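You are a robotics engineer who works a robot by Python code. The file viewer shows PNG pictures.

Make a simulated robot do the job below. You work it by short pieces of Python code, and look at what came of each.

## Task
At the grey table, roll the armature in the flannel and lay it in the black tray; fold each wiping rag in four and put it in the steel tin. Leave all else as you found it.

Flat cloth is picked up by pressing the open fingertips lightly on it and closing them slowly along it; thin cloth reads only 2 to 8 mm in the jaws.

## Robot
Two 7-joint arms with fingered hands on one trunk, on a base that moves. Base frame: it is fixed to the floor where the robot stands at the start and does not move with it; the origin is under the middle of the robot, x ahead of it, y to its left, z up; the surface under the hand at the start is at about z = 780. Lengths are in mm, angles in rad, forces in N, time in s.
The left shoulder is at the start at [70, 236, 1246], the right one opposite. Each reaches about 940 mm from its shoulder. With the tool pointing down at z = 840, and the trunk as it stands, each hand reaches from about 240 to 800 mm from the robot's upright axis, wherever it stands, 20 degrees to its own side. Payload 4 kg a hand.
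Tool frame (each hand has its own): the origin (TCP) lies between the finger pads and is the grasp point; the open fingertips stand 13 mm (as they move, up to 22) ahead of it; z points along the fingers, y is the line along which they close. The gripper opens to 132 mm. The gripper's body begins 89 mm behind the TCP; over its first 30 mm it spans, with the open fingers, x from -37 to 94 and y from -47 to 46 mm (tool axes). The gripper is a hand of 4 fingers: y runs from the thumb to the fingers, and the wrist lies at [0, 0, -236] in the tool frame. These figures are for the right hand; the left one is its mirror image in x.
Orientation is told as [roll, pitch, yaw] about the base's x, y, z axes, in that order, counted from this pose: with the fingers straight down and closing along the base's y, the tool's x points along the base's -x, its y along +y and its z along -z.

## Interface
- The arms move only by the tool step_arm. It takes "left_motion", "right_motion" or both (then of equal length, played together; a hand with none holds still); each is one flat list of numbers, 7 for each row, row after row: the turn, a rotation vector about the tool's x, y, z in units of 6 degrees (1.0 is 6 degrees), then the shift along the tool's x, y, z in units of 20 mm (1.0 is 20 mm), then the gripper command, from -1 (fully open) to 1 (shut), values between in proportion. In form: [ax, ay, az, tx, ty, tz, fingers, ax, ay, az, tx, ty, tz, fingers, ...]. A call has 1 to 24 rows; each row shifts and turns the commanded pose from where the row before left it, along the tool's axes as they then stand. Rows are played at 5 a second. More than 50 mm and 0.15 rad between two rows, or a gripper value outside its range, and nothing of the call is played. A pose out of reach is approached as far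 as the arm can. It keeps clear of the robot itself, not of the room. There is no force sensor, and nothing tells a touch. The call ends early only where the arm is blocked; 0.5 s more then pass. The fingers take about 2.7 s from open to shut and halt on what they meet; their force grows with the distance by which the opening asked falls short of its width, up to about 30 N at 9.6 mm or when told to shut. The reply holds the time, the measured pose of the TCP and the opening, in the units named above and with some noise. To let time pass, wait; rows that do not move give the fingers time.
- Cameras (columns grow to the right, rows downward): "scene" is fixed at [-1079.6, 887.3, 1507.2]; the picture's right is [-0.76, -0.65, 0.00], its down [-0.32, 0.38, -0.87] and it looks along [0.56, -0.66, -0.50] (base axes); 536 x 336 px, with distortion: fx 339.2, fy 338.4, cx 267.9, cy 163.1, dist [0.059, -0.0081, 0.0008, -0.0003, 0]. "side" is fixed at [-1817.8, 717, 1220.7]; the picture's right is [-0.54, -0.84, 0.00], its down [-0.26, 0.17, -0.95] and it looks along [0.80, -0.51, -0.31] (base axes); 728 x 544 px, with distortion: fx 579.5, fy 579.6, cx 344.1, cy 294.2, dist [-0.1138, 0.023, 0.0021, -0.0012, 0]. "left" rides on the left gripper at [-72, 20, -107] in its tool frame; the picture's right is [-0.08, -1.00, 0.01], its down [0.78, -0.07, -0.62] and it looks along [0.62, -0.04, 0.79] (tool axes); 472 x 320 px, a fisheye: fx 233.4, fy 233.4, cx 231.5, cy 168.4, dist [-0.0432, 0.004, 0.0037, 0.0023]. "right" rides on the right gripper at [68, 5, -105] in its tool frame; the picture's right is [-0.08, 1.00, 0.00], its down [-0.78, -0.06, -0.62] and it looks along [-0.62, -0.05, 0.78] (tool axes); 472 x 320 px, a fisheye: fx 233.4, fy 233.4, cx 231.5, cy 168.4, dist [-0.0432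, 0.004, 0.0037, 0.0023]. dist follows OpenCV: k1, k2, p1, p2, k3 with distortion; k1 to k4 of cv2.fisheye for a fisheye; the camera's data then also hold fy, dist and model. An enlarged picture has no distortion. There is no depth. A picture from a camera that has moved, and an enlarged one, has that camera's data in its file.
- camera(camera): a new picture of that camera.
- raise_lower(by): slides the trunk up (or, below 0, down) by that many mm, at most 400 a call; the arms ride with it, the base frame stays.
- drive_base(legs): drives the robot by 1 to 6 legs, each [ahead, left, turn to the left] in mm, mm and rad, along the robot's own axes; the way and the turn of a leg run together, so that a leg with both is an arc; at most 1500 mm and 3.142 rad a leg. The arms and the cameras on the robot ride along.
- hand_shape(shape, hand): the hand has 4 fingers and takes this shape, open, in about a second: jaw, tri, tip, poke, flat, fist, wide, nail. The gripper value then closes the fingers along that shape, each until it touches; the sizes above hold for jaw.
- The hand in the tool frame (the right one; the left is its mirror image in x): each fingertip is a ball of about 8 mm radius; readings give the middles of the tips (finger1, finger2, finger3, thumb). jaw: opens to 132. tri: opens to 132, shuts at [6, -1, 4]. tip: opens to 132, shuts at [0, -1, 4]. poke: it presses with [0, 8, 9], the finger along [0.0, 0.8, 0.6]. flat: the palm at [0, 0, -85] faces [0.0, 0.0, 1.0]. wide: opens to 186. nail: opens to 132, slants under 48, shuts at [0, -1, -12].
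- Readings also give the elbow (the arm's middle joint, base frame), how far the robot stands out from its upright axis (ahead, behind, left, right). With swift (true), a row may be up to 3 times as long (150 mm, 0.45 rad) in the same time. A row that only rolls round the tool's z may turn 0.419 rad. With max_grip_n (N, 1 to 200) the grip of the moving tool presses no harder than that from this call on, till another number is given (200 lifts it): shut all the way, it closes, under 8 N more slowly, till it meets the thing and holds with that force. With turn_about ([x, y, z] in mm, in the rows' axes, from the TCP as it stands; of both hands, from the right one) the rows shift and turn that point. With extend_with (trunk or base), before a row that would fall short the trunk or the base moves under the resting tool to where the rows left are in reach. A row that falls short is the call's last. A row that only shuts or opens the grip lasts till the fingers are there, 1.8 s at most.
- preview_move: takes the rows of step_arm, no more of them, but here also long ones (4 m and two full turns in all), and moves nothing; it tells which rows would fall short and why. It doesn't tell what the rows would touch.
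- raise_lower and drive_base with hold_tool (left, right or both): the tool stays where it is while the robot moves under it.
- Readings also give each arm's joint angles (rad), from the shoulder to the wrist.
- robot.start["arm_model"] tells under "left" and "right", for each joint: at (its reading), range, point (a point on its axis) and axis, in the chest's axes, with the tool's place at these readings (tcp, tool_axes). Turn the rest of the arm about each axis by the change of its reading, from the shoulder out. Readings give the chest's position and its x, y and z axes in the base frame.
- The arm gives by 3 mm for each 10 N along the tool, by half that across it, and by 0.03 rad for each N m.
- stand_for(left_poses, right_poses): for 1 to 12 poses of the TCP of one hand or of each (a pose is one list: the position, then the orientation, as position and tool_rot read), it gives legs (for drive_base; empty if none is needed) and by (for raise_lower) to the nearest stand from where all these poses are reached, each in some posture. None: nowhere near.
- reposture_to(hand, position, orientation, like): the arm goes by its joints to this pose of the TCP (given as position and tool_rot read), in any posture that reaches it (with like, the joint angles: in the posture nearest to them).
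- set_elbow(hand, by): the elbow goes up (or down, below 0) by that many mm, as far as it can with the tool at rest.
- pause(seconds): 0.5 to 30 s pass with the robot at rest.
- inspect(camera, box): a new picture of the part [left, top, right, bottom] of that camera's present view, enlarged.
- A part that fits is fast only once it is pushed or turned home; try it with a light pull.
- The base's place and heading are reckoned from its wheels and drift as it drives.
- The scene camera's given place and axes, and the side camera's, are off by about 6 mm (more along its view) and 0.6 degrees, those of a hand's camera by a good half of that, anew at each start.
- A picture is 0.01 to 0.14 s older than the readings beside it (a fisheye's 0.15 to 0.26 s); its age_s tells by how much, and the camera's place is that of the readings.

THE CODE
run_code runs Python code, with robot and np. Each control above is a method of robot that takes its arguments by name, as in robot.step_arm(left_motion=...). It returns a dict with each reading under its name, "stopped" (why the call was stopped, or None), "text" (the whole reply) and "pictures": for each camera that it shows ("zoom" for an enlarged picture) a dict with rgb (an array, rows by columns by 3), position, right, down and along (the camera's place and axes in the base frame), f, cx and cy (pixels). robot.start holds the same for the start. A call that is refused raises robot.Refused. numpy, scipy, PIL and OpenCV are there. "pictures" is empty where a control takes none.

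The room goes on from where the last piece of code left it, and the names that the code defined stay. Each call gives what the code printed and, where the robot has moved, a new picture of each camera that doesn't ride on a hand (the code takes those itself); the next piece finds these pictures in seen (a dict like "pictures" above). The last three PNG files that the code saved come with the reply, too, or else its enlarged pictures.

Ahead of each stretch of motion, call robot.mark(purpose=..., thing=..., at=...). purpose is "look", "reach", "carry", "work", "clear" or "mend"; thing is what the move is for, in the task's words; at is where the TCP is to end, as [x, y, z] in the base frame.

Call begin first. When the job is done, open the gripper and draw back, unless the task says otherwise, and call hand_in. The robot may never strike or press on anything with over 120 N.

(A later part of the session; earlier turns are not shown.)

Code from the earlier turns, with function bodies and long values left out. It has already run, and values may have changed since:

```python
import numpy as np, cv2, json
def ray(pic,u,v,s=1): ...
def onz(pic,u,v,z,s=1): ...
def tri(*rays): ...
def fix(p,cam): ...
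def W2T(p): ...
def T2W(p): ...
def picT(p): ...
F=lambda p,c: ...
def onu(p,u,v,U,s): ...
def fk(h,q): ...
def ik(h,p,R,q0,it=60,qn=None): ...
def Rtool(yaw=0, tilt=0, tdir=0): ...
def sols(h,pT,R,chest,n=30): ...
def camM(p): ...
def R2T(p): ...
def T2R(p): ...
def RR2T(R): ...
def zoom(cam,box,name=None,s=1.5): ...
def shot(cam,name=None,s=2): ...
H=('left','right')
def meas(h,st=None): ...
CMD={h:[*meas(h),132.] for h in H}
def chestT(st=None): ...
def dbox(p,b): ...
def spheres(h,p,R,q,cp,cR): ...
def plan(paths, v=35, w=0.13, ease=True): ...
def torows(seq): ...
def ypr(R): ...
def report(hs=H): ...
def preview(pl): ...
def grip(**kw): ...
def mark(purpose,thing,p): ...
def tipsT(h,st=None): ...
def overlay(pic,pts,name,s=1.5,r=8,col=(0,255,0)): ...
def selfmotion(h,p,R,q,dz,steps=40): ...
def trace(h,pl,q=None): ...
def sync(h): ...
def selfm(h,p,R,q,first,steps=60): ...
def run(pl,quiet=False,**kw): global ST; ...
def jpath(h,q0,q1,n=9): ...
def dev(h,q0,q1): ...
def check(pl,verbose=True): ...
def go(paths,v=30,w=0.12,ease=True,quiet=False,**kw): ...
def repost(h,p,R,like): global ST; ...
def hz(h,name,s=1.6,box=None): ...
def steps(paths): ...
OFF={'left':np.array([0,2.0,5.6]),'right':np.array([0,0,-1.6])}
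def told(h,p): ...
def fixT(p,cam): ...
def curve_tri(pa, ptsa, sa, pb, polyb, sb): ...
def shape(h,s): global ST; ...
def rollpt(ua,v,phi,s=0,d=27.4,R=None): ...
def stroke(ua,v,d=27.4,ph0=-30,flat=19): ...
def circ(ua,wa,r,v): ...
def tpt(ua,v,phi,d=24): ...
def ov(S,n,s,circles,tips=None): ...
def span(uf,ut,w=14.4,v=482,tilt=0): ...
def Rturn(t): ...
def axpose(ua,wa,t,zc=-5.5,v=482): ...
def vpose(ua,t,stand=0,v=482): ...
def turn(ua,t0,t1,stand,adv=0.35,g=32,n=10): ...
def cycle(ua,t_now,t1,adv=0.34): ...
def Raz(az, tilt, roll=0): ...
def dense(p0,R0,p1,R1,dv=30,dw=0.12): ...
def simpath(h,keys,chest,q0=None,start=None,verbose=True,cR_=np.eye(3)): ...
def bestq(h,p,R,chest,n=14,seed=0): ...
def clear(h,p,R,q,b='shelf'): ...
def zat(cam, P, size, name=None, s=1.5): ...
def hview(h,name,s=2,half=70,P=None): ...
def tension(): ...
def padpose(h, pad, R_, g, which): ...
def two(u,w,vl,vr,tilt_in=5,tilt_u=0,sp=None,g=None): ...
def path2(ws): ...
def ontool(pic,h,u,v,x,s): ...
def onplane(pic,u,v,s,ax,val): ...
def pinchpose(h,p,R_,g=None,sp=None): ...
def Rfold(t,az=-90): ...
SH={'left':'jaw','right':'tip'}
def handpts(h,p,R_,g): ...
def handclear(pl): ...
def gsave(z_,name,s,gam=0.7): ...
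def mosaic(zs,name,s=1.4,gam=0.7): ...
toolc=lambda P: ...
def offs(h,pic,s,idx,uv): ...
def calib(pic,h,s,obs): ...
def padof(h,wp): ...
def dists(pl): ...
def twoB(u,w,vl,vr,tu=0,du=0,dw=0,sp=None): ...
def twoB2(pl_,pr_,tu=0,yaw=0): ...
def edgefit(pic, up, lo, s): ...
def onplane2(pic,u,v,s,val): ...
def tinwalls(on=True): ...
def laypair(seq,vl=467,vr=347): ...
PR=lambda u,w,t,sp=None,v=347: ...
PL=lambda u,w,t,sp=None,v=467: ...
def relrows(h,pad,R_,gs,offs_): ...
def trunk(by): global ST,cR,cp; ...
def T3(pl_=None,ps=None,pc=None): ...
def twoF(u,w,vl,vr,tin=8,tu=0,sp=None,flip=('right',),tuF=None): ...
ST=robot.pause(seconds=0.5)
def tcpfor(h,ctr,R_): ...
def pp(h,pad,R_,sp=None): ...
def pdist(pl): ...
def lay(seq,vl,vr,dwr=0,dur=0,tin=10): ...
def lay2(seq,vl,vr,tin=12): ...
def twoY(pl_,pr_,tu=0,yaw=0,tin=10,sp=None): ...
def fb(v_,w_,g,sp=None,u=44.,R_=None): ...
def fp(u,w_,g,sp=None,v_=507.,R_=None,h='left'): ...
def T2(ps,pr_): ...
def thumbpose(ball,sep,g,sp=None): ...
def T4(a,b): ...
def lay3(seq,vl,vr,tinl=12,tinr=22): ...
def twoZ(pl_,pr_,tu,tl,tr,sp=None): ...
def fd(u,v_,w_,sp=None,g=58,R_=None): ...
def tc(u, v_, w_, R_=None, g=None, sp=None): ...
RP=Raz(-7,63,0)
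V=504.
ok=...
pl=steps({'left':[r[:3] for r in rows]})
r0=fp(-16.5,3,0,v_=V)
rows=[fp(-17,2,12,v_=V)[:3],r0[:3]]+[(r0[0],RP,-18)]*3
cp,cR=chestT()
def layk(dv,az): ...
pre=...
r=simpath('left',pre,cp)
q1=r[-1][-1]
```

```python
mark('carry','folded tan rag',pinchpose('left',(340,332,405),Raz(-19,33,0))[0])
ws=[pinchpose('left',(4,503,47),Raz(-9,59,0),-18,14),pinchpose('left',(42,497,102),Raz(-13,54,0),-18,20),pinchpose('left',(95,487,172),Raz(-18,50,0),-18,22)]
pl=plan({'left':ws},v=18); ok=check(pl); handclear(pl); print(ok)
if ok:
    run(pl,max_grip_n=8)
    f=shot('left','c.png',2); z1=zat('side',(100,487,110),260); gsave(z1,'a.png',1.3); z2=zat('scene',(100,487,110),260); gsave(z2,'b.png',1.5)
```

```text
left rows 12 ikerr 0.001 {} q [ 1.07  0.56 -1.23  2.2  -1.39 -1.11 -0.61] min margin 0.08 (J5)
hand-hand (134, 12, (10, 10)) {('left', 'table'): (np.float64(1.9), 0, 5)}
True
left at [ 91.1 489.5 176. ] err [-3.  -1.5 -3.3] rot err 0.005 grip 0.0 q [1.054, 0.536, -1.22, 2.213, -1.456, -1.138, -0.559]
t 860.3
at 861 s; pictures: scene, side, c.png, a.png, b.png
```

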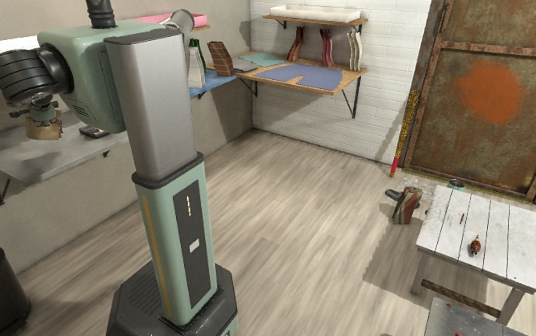

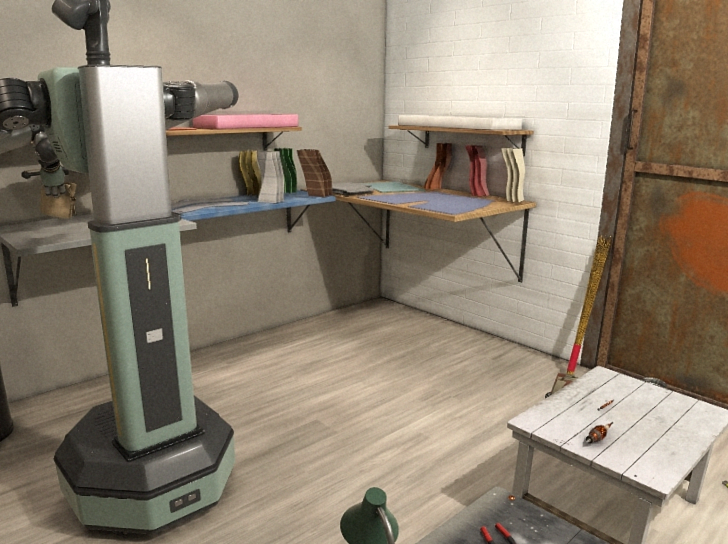

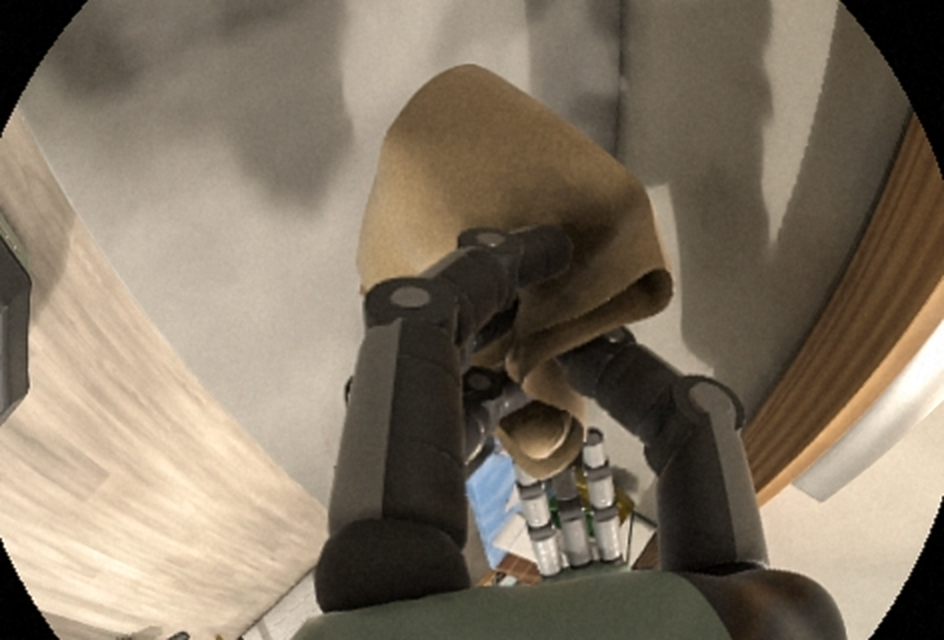

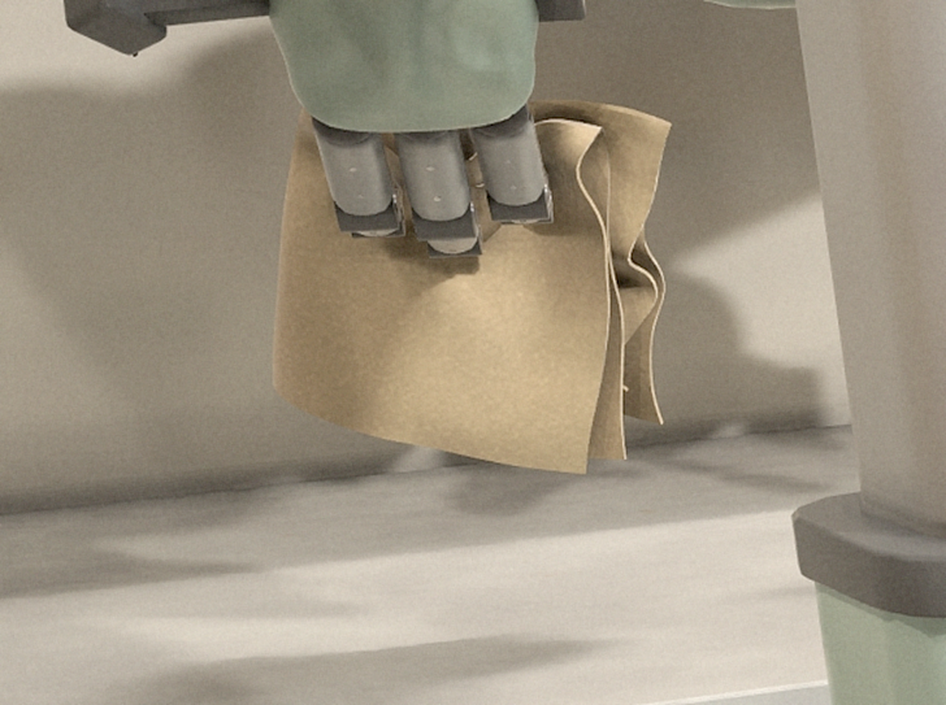

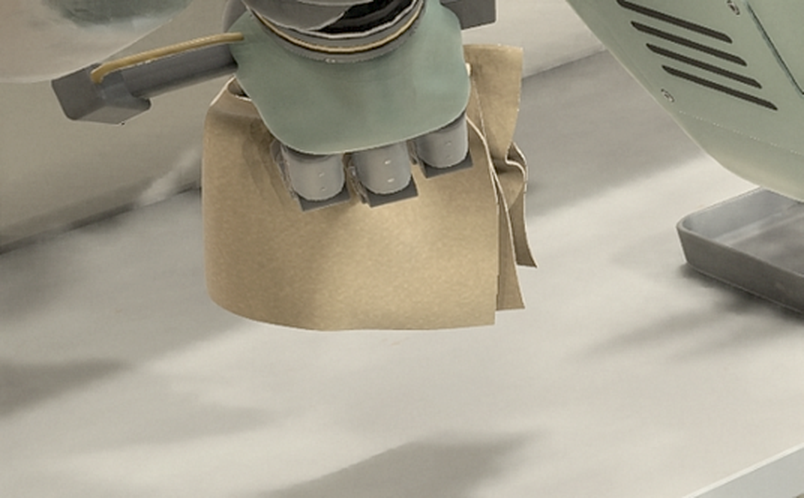

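```python
print('c1',tri(ray(z1,587,472,1.3),ray(z2,495,324,1.5)),'c2',tri(ray(z1,626,459,1.3),ray(z2,524,308,1.5)),'c34',tri(ray(z1,662,424,1.3),ray(z2,537,266,1.5)))
print('top flap',tri(ray(z1,671,124,1.3),ray(z2,523,49,1.5)),'crease bottom',tri(ray(z1,275,390,1.3),ray(z2,210,300,1.5)))
zz=zat('side',(125,430,125),150); gsave(zz,'a.png',1.3)
fr=shot('right','c.png',2)
```

```text
c1 (array([ 92.92, 461.8 ,  65.33]), [0.6, 0.6]) c2 (array([ 89.61, 449.23,  68.91]), [0.7, 0.7]) c34 (array([107.03, 430.47,  77.15]), [0.3, 0.3])
top flap (array([ 75.55, 421.8 , 185.9 ]), [0.3, 0.3]) crease bottom (array([151.59, 543.91,  95.88]), [0.5, 0.5])
at 861 s; pictures: a.png, c.png
```

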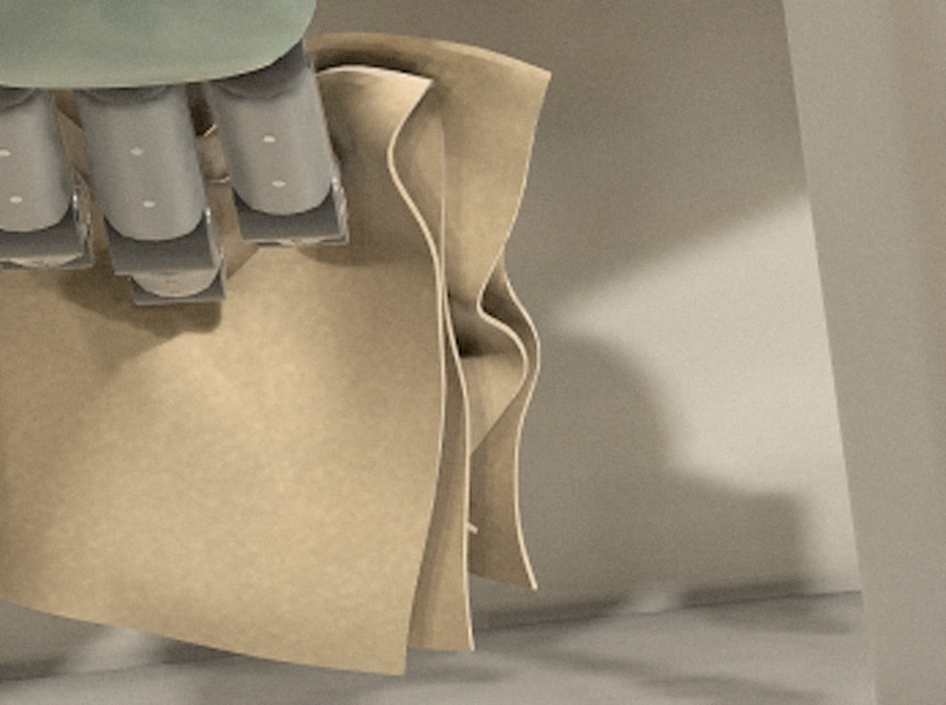

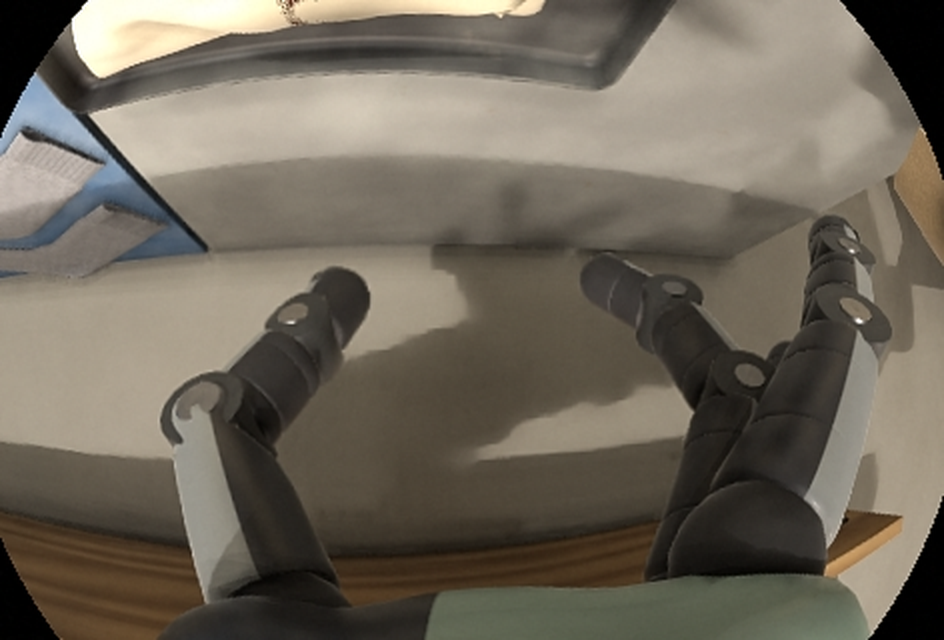

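```python
mark('carry','folded tan rag',pinchpose('left',(340,332,405),Raz(-19,33,0))[0])
trunk(130)
c0=chestT()[0]
ST=robot.drive_base(legs=[[0,-100,0]]); print(ST['stopped'])
cp,cR=chestT(); print(cp,cR.round(3))
for h in H:
    CMD[h][0]=CMD[h][0]+(cp-c0)
report(H)
```

```text
trunk None [-441.  459.  595.] 129.0
None
[-441.2   358.75  595.4 ] [[ 1.  0.  0.]
 [-0.  1. -0.]
 [-0.  0.  1.]]
left at [ 91.2 389.2 305.4] err [-2.5 -1.7 -3. ] rot err 0.006 grip 0.0 q [1.058, 0.534, -1.222, 2.213, -1.461, -1.138, -0.552]
right at [163.7 121.1 277.8] err [-0.9 -3.9 -1.3] rot err 0.005 grip 59.4 q [1.768, 1.03, -2.093, 2.077, -0.621, -0.567, 0.599]
at 865 s; pictures: scene, side
```

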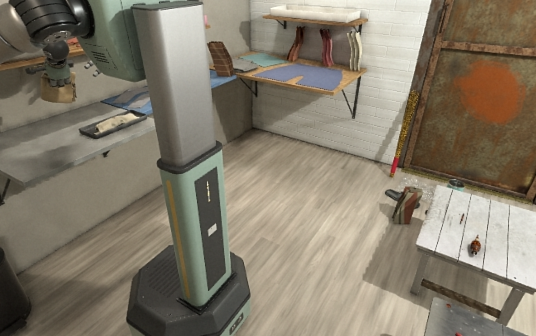

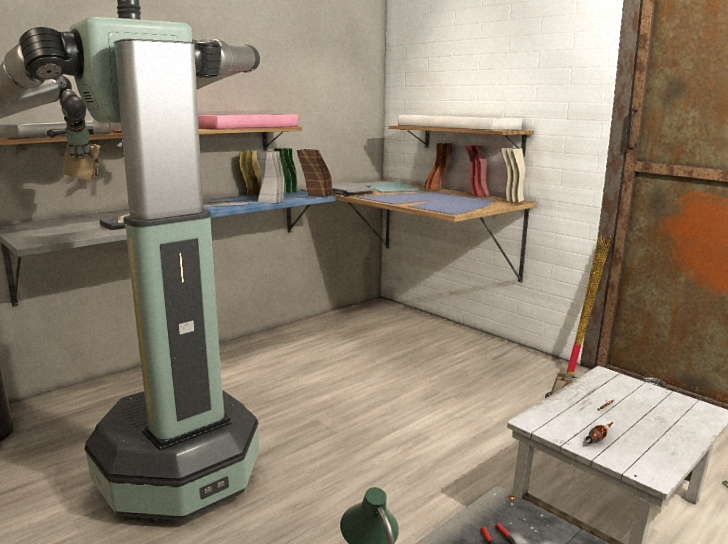

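```python
tinwalls(True)
ws=[pinchpose('left',(145,382,392),Raz(-20,54,0),-18,26),pinchpose('left',(186,372,474),Raz(-20,58,0),-18,28),pinchpose('left',(255,356,537),Raz(-19,60,0),-18,28),pinchpose('left',(375,330,526),Raz(-18,60,0),-18,22)]
pl=plan({'left':ws},v=22); ok=check(pl); handclear(pl); print(ok)
if ok:
    run(pl,max_grip_n=8)
    f=shot('left','c.png',2); z1=zat('side',(380,330,450),300); gsave(z1,'a.png',1.3)
```

```text
left rows 18 ikerr 0.000 {} q [ 1.5   0.25 -1.1   1.24 -0.92 -0.7  -1.39] min margin 0.02 (J5)
hand-hand (131, 3, (10, 5)) {}
True
left at [370.2 332.2 532.2] err [-3.5 -1.9 -0.5] rot err 0.011 grip 0.0 q [1.644, 0.279, -1.342, 1.283, -0.894, -0.597, -1.19]
t 870.2
at 871 s; pictures: scene, side, c.png, a.png
```

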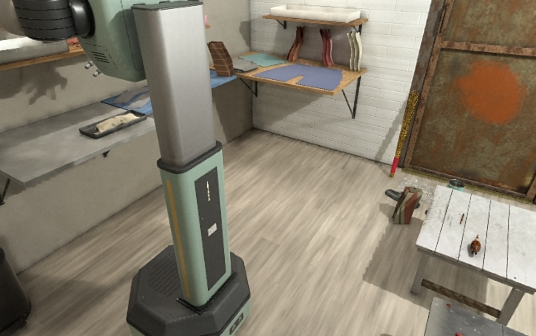

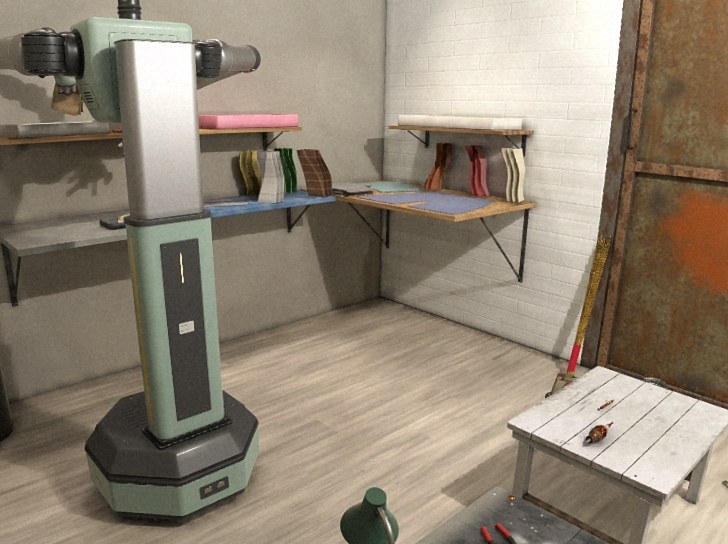

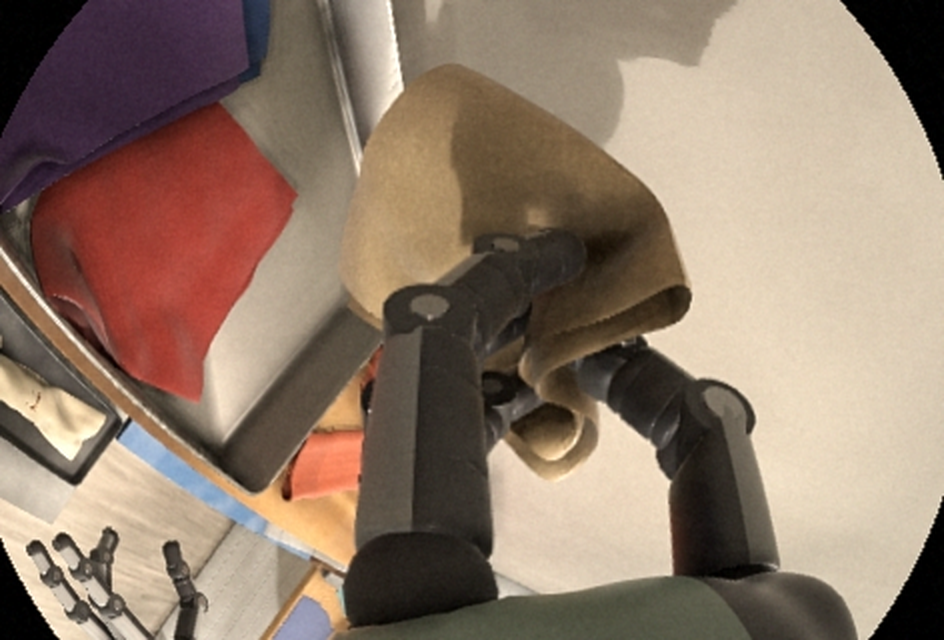

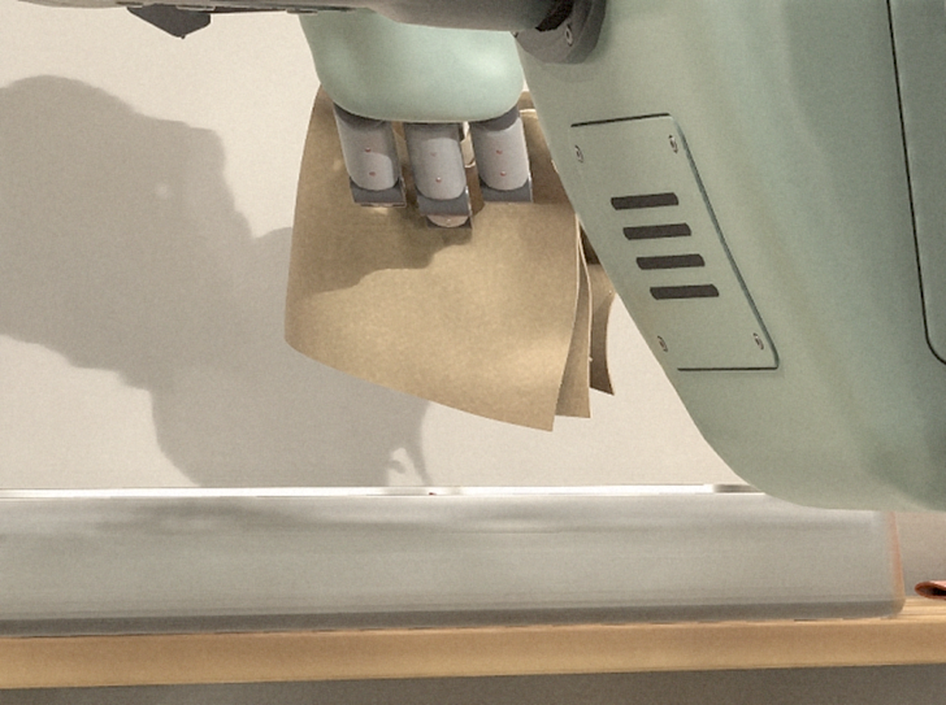

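```python
for n,(a,b),w_ in [('red1',(220,103),358),('red2',(297,195),356),('red3',(199,401),356),('red4',(35,215),360),('redm',(235,300),356),('purple',(248,67),368),('blue',(262,75),358),('purple front',(50,165),372),('floor FR',(222,450),352),('rim FR',(255,490),399),('rim R',(372,350),399),('floor R',(345,305),352),('floor back',(345,110),352),('floor back2',(320,5),352),('rim back',(400,80),399),('rim back2',(390,5),399),('rim front',(60,320),399)]:
    print(n,onz(f,a,b,w_,2).round())
print(tipsT('left')-OFF['left'])
print('crease bottom',tri(ray(f,452,65,2),ray(z1,286,340,1.3)))
for (a,b) in [(553,430),(590,417),(612,394)]:
    o,d=ray(z1,a,b,1.3); print([(o+d*(uu-o[0])/d[0]).round() for uu in (372,388)])
```

```text
red1 [399. 374. 358.]
red2 [423. 299. 356.]
red3 [306. 246. 356.]
red4 [302. 389. 360.]
redm [360. 276. 356.]
purple [413. 385. 368.]
blue [426. 375. 358.]
purple front [316. 402. 372.]
floor FR [294. 199. 352.]
rim FR [288. 211. 399.]
rim R [403. 202. 399.]
floor R [429. 196. 352.]
floor back [479. 325. 352.]
floor back2 [479. 396. 352.]
rim back [479. 348. 399.]
rim back2 [481. 392. 399.]
rim front [286. 365. 399.]
[[381.68 350.55 525.62]
 [371.48 329.89 515.51]
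 [367.67 306.4  527.23]
 [378.16 327.33 532.05]]
crease bottom (array([438.93, 381.01, 458.28]), [5.1, 5.1])
[array([372., 307., 422.]), array([388., 303., 422.])]
[array([372., 292., 428.]), array([388., 287., 427.])]
[array([372., 282., 437.]), array([388., 278., 437.])]
at 871 s; pictures: none, as the robot has not moved
```

```python
AZ=-17
L=[(402,300,504,57,16),(408,289,474,54,12),(406,289,462,53,7)]
ws=[pinchpose('left',(u,v_,w_),Raz(AZ,t,0),-18,sp) for u,v_,w_,t,sp in L]
pl=plan({'left':ws},v=15); ok=check(pl); handclear(pl); print(ok)
if ok:
    run(pl,max_grip_n=8)
    f=shot('left','c.png',2); z1=zat('side',(400,300,420),220); gsave(z1,'a.png',1.3)
    print(tipsT('left')-OFF['left'])
```

```text
left rows 9 ikerr 0.001 {} q [ 1.62  0.04 -1.39  0.85 -0.85 -0.47 -1.3 ] min margin 0.44 (J2)
hand-hand (228, 9, (12, 5)) {}
True
left at [401.2 291.4 468.3] err [-3.8 -1.5 -0.8] rot err 0.006 grip 0.0 q [1.616, 0.054, -1.388, 0.908, -0.866, -0.499, -1.281]
t 873.8
[[412.08 310.02 461.08]
 [401.1  289.49 451.54]
 [399.1  265.56 462.81]
 [409.74 286.54 467.07]]
at 874 s; pictures: scene, side, c.png, a.png
```

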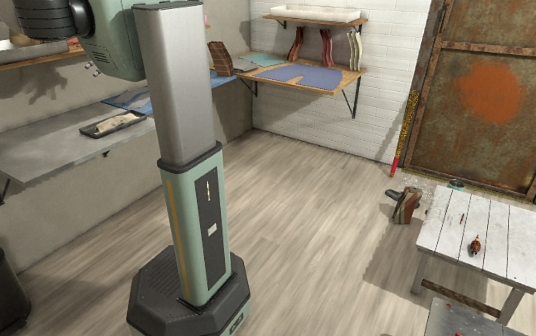

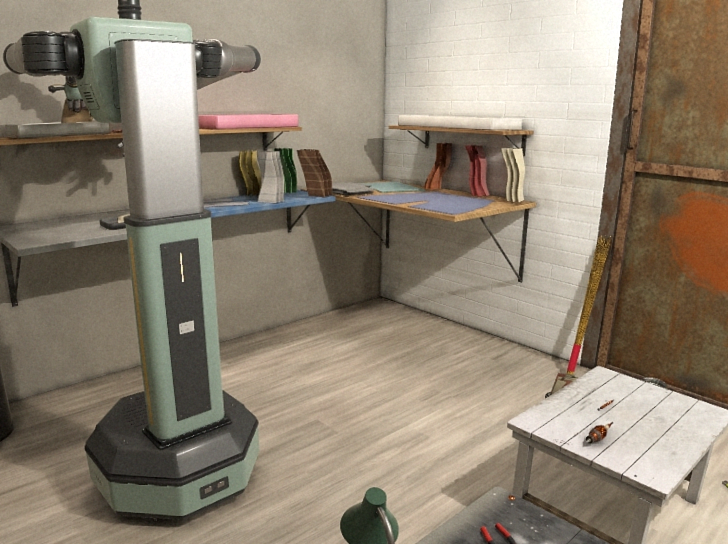

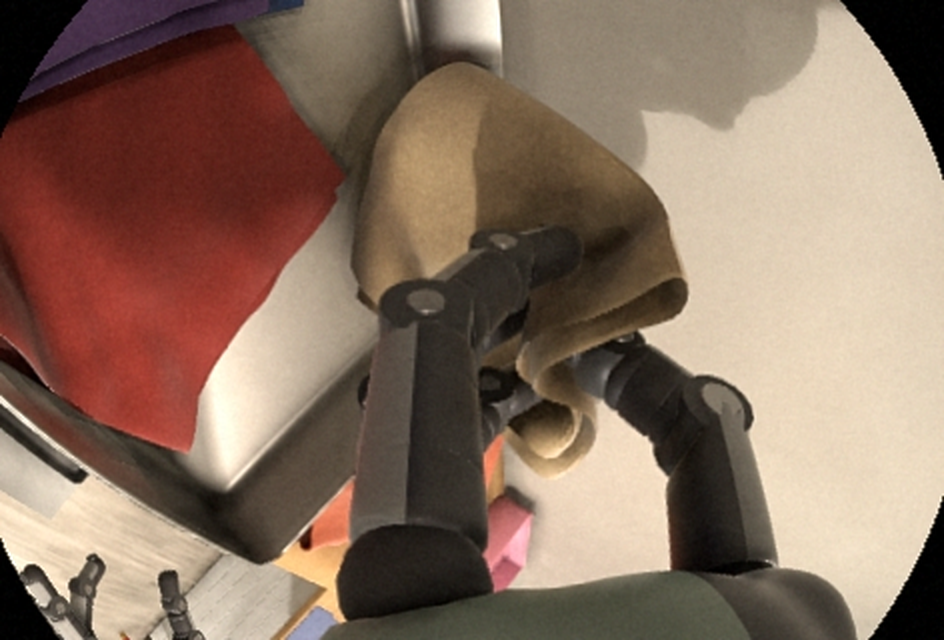

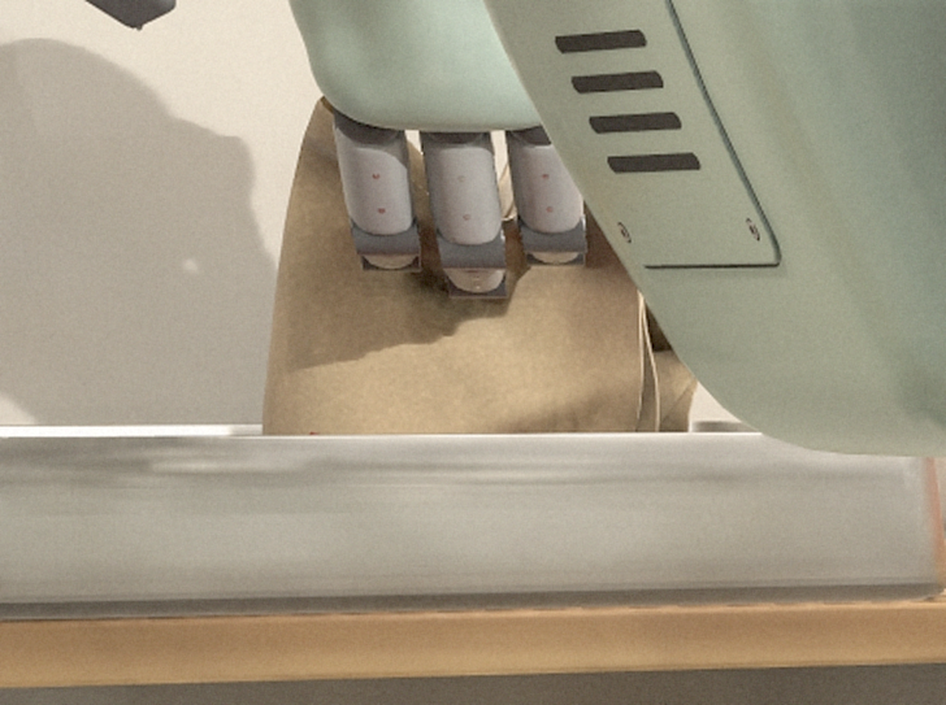

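```python
L=[(396,295,456,51,9),(376,307,448,47,11),(358,318,435,42,10)]
ws=[pinchpose('left',(u,v_,w_),Raz(AZ,t,0),-18,sp) for u,v_,w_,t,sp in L]
pl=plan({'left':ws},v=12); ok=check(pl); handclear(pl); print(ok)
if ok:
    run(pl,max_grip_n=8)
    f=shot('left','c.png',2); z1=zat('side',(380,310,410),200); gsave(z1,'a.png',1.3)
    print(tipsT('left')-OFF['left'])
```

```text
left rows 8 ikerr 0.001 {} q [ 1.62  0.09 -1.33  0.94 -1.12 -0.45 -1.2 ] min margin 0.35 (J5)
hand-hand (195, 8, (12, 5)) {}
True
left at [354.2 320.4 442. ] err [-3.3 -1.4 -0.7] rot err 0.006 grip 0.0 q [1.62, 0.096, -1.326, 0.976, -1.136, -0.471, -1.171]
t 876.0
[[364.69 339.12 433.97]
 [352.02 319.11 425.47]
 [352.02 294.56 435.53]
 [363.37 315.32 438.94]]
at 876 s; pictures: scene, side, c.png, a.png
```

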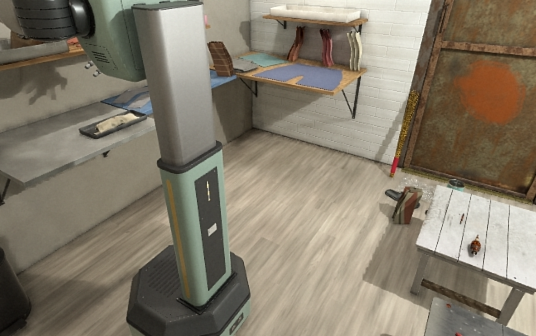

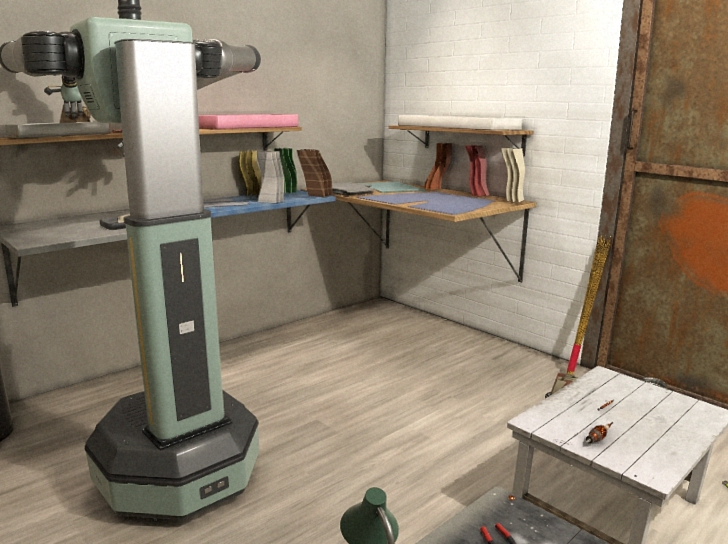

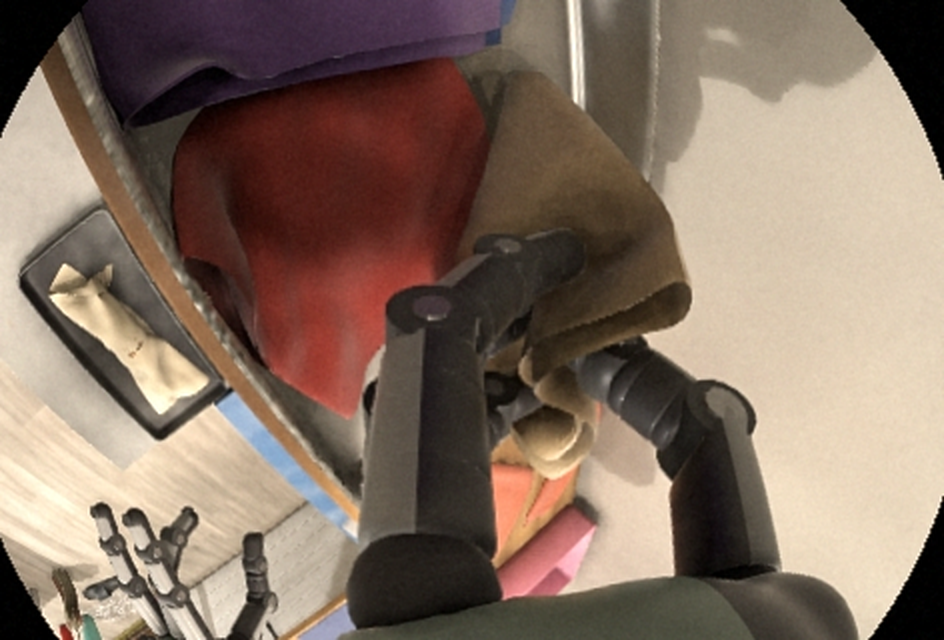

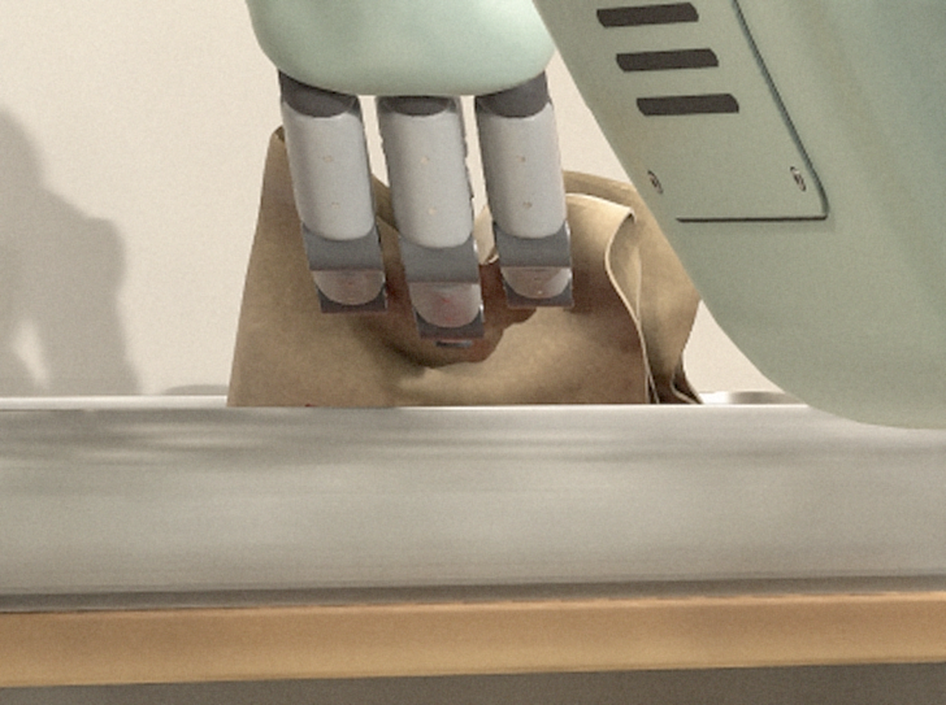

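```python
L=[(346,325,420,36,9),(339,330,405,31,7)]
ws=[pinchpose('left',(u,v_,w_),Raz(AZ,t,0),-18,sp) for u,v_,w_,t,sp in L]
pl=plan({'left':ws},v=12); ok=check(pl); handclear(pl); print(ok)
pad=(339,330,405); Re=Raz(AZ,31,0)
if ok:
    run(pl,max_grip_n=8)
    f=shot('left','c.png',2)
    print(tipsT('left')-OFF['left'])
rr=relrows('left',pad,Re,[4,12,21,30,38,42],[(0,0,0),(0,0,0),(-1,0,1),(-3,1,3),(-7,2,8),(-13,4,18)])
pl=steps({'left':rr}); handclear(pl)
```

```text
left rows 6 ikerr 0.001 {} q [ 1.65 -0.01 -1.33  0.7  -1.27 -0.34 -1.25] min margin 0.20 (J5)
hand-hand (179, 6, (12, 5)) {('left', 'tinF'): (np.float64(5.3), 6, 14)}
True
left at [335.9 331.9 412.3] err [-3.2 -1.7 -0.8] rot err 0.011 grip 0.0 q [1.641, 0.01, -1.325, 0.777, -1.276, -0.363, -1.21]
t 877.7
[[346.13 350.65 403.81]
 [331.6  331.43 394.91]
 [333.51 306.19 404.93]
 [344.36 327.53 407.2 ]]
hand-hand (179, 0, (12, 5)) {('left', 'tinF'): (np.float64(5.3), 0, 14)}
at 878 s; pictures: scene, side, c.png
```

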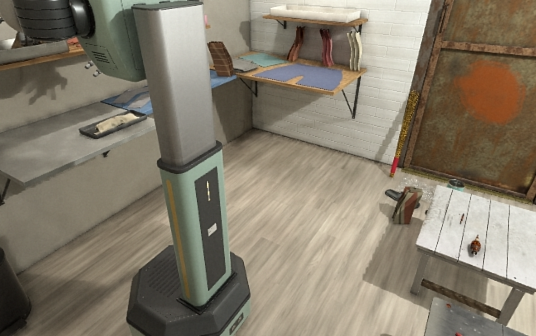

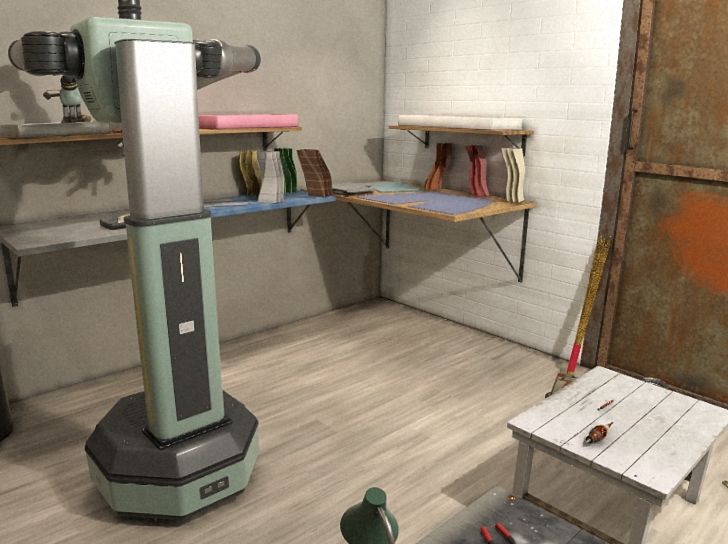

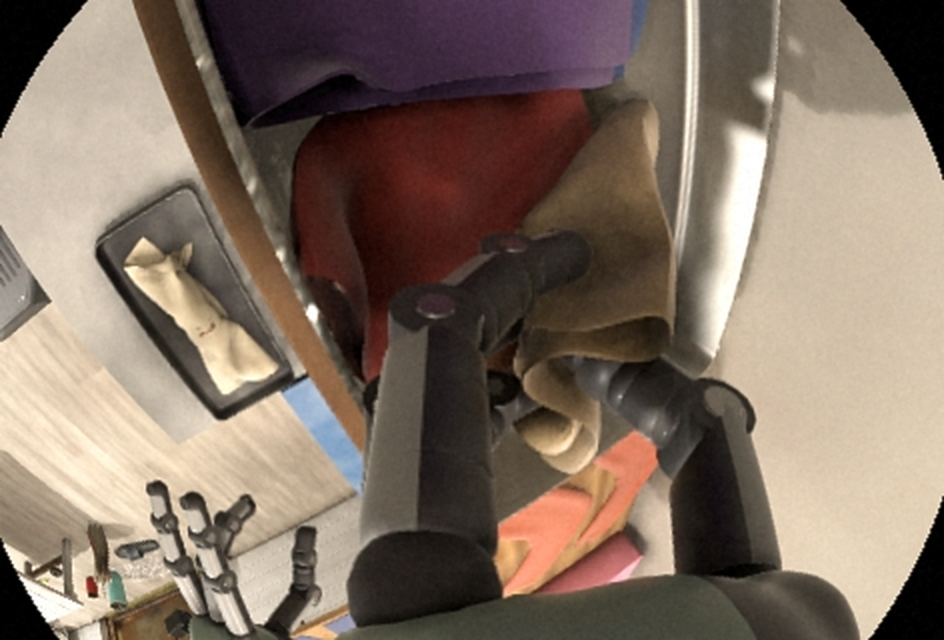

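```python
mark('clear','folded tan rag',rr[-1][0])
rr2=[(CMD['left'][0].copy(),Re,4)]+rr[1:]
pl=steps({'left':rr2}); run(pl)
f=shot('left','c.png',2); z1=zat('side',(370,320,400),200); gsave(z1,'a.png',1.3)
print(tipsT('left')-OFF['left'])
```

```text
left at [340.3 331.2 440.9] err [-3.  -1.1 -1. ] rot err 0.007 grip 40.5 q [1.696, -0.033, -1.319, 0.679, -1.306, -0.328, -1.244]
t 880.2
[[325.93 358.2  415.81]
 [319.19 336.22 414.89]
 [312.61 313.34 415.39]
 [366.69 321.23 447.49]]
at 881 s; pictures: scene, side, c.png, a.png
```

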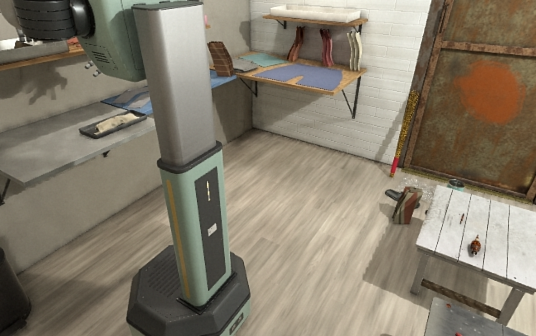

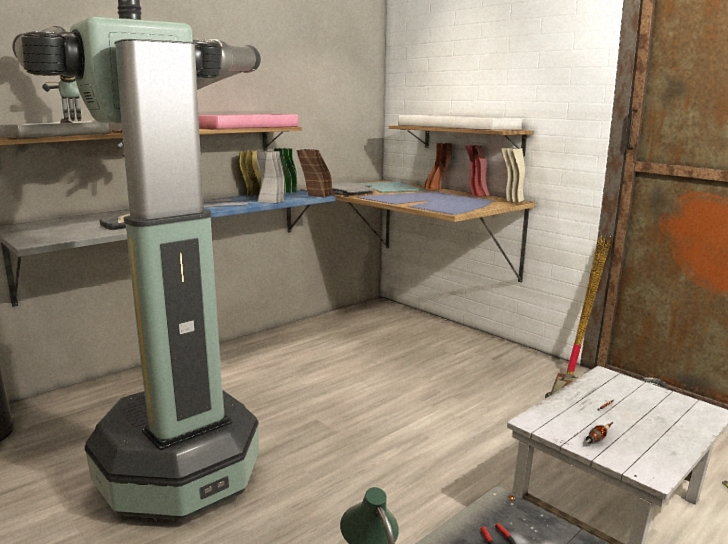

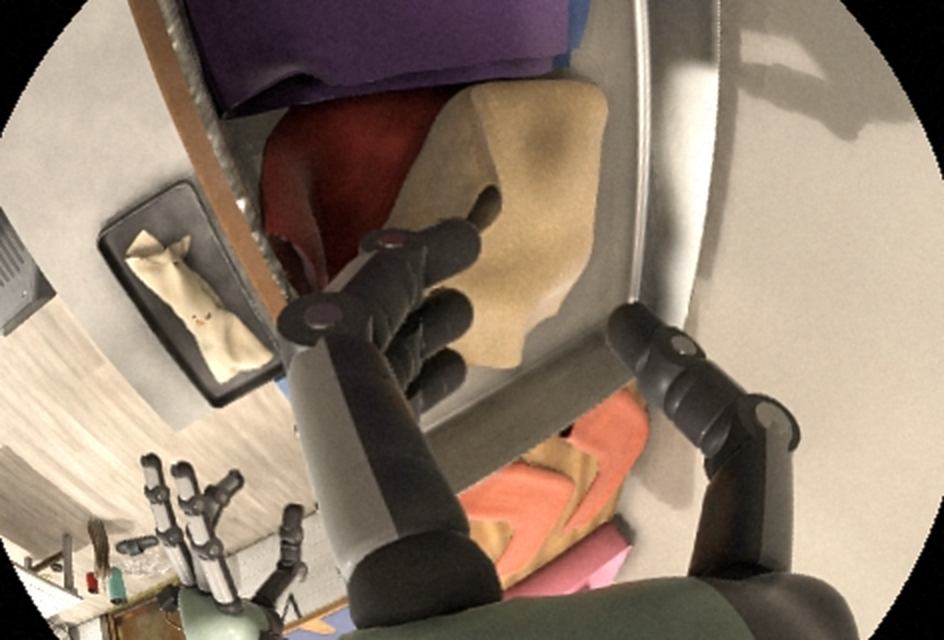

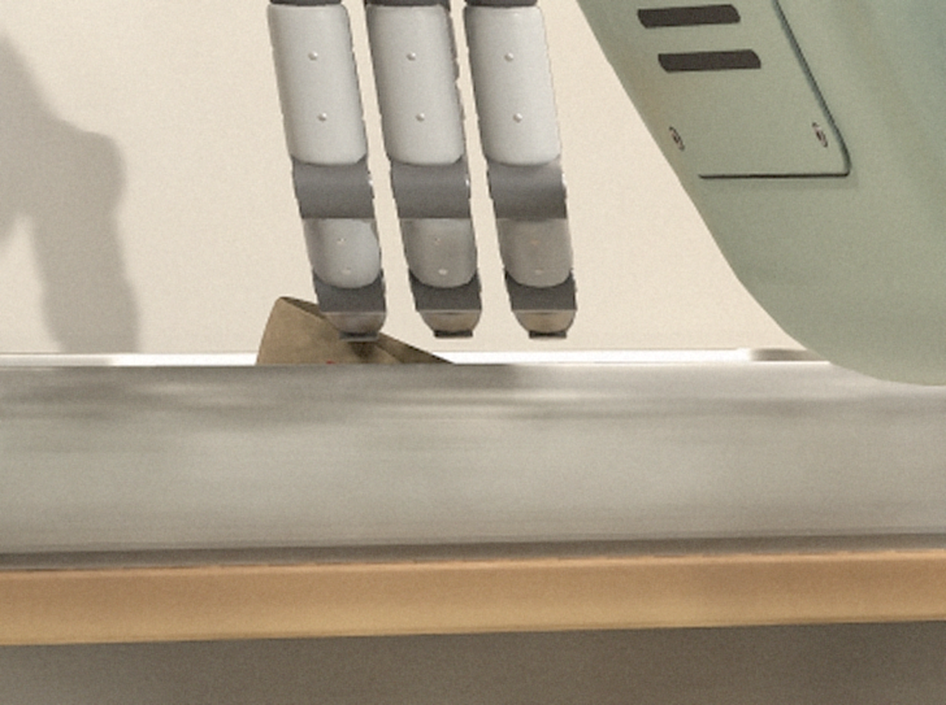

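```python
z3=zoom('left',[150,20,330,200],'d.png',2.2)
print(tri(ray(f,495,188,2),ray(z1,279,297,1.3)))
print([onz(f,a,b,356,2).round() for a,b in [(600,90),(470,90),(590,260),(515,365),(400,200)]])
```

```text
(array([340.96, 372.89, 416.82]), [3.7, 3.7])
[array([441., 361., 356.]), array([373., 377., 356.]), array([430., 265., 356.]), array([372., 220., 356.]), array([335., 345., 356.])]
at 881 s; pictures: d.png
```

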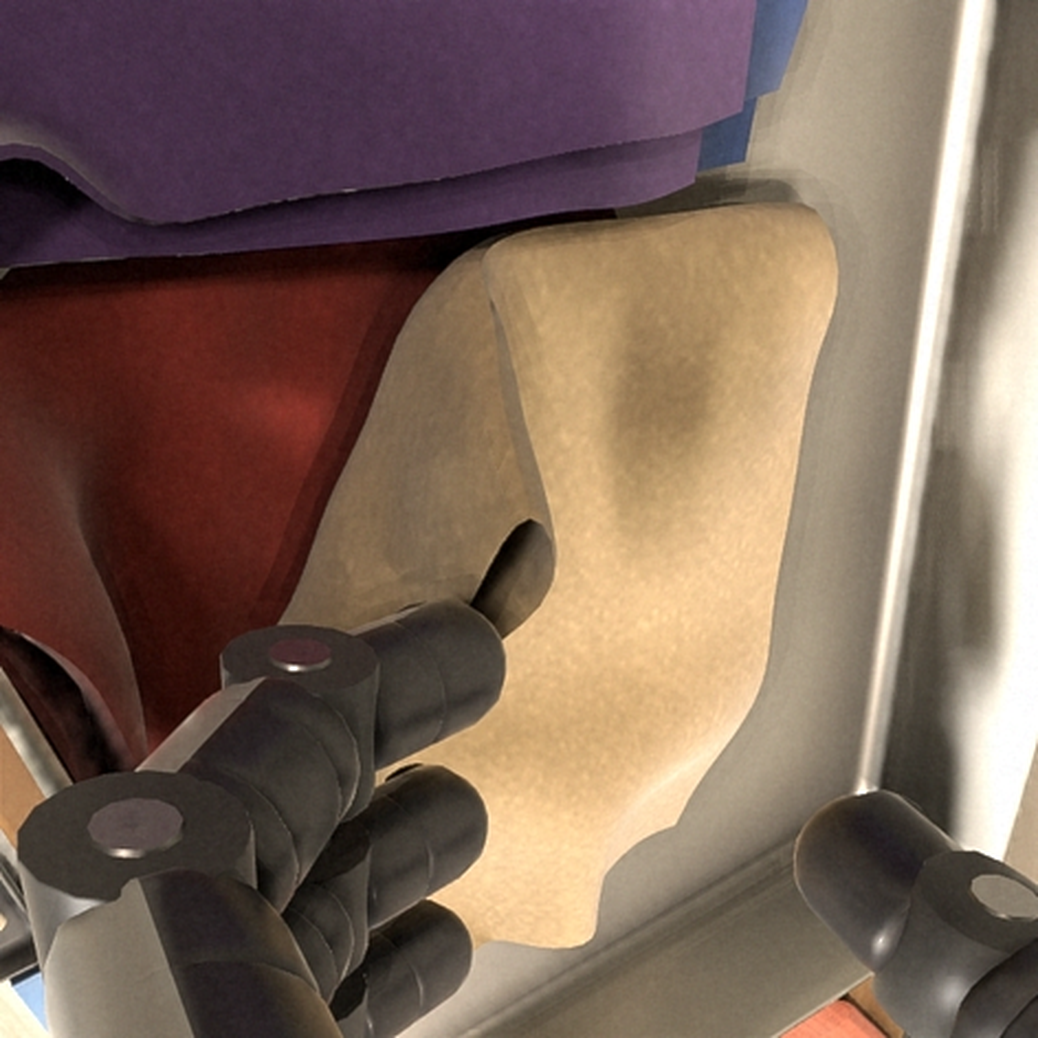

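```python
p=CMD['left'][0].copy()
mark('clear','folded tan rag',p+[-42,8,40])
pl=plan({'left':[(p+[-16,3,4],Re,46,7),(p+[-32,6,20],Re,52,10)]},v=10); ok=check(pl); handclear(pl); print(ok)
if ok:
    run(pl)
    f=shot('left','c.png',2); z1=zat('side',(370,320,400),200); gsave(z1,'a.png',1.3)
```

```text
left rows 6 ikerr 0.000 {} q [ 1.7   0.05 -1.27  0.86 -1.4  -0.36 -1.13] min margin 0.07 (J5)
hand-hand (181, 4, (11, 5)) {('left', 'tinF'): (np.float64(12.9), 3, 10)}
True
left at [308.  337.8 461.4] err [-3.2 -0.5 -0.5] rot err 0.010 grip 50.7 q [1.73, 0.07, -1.34, 0.935, -1.388, -0.312, -1.063]
t 882.3
at 882 s; pictures: scene, side, c.png, a.png
```

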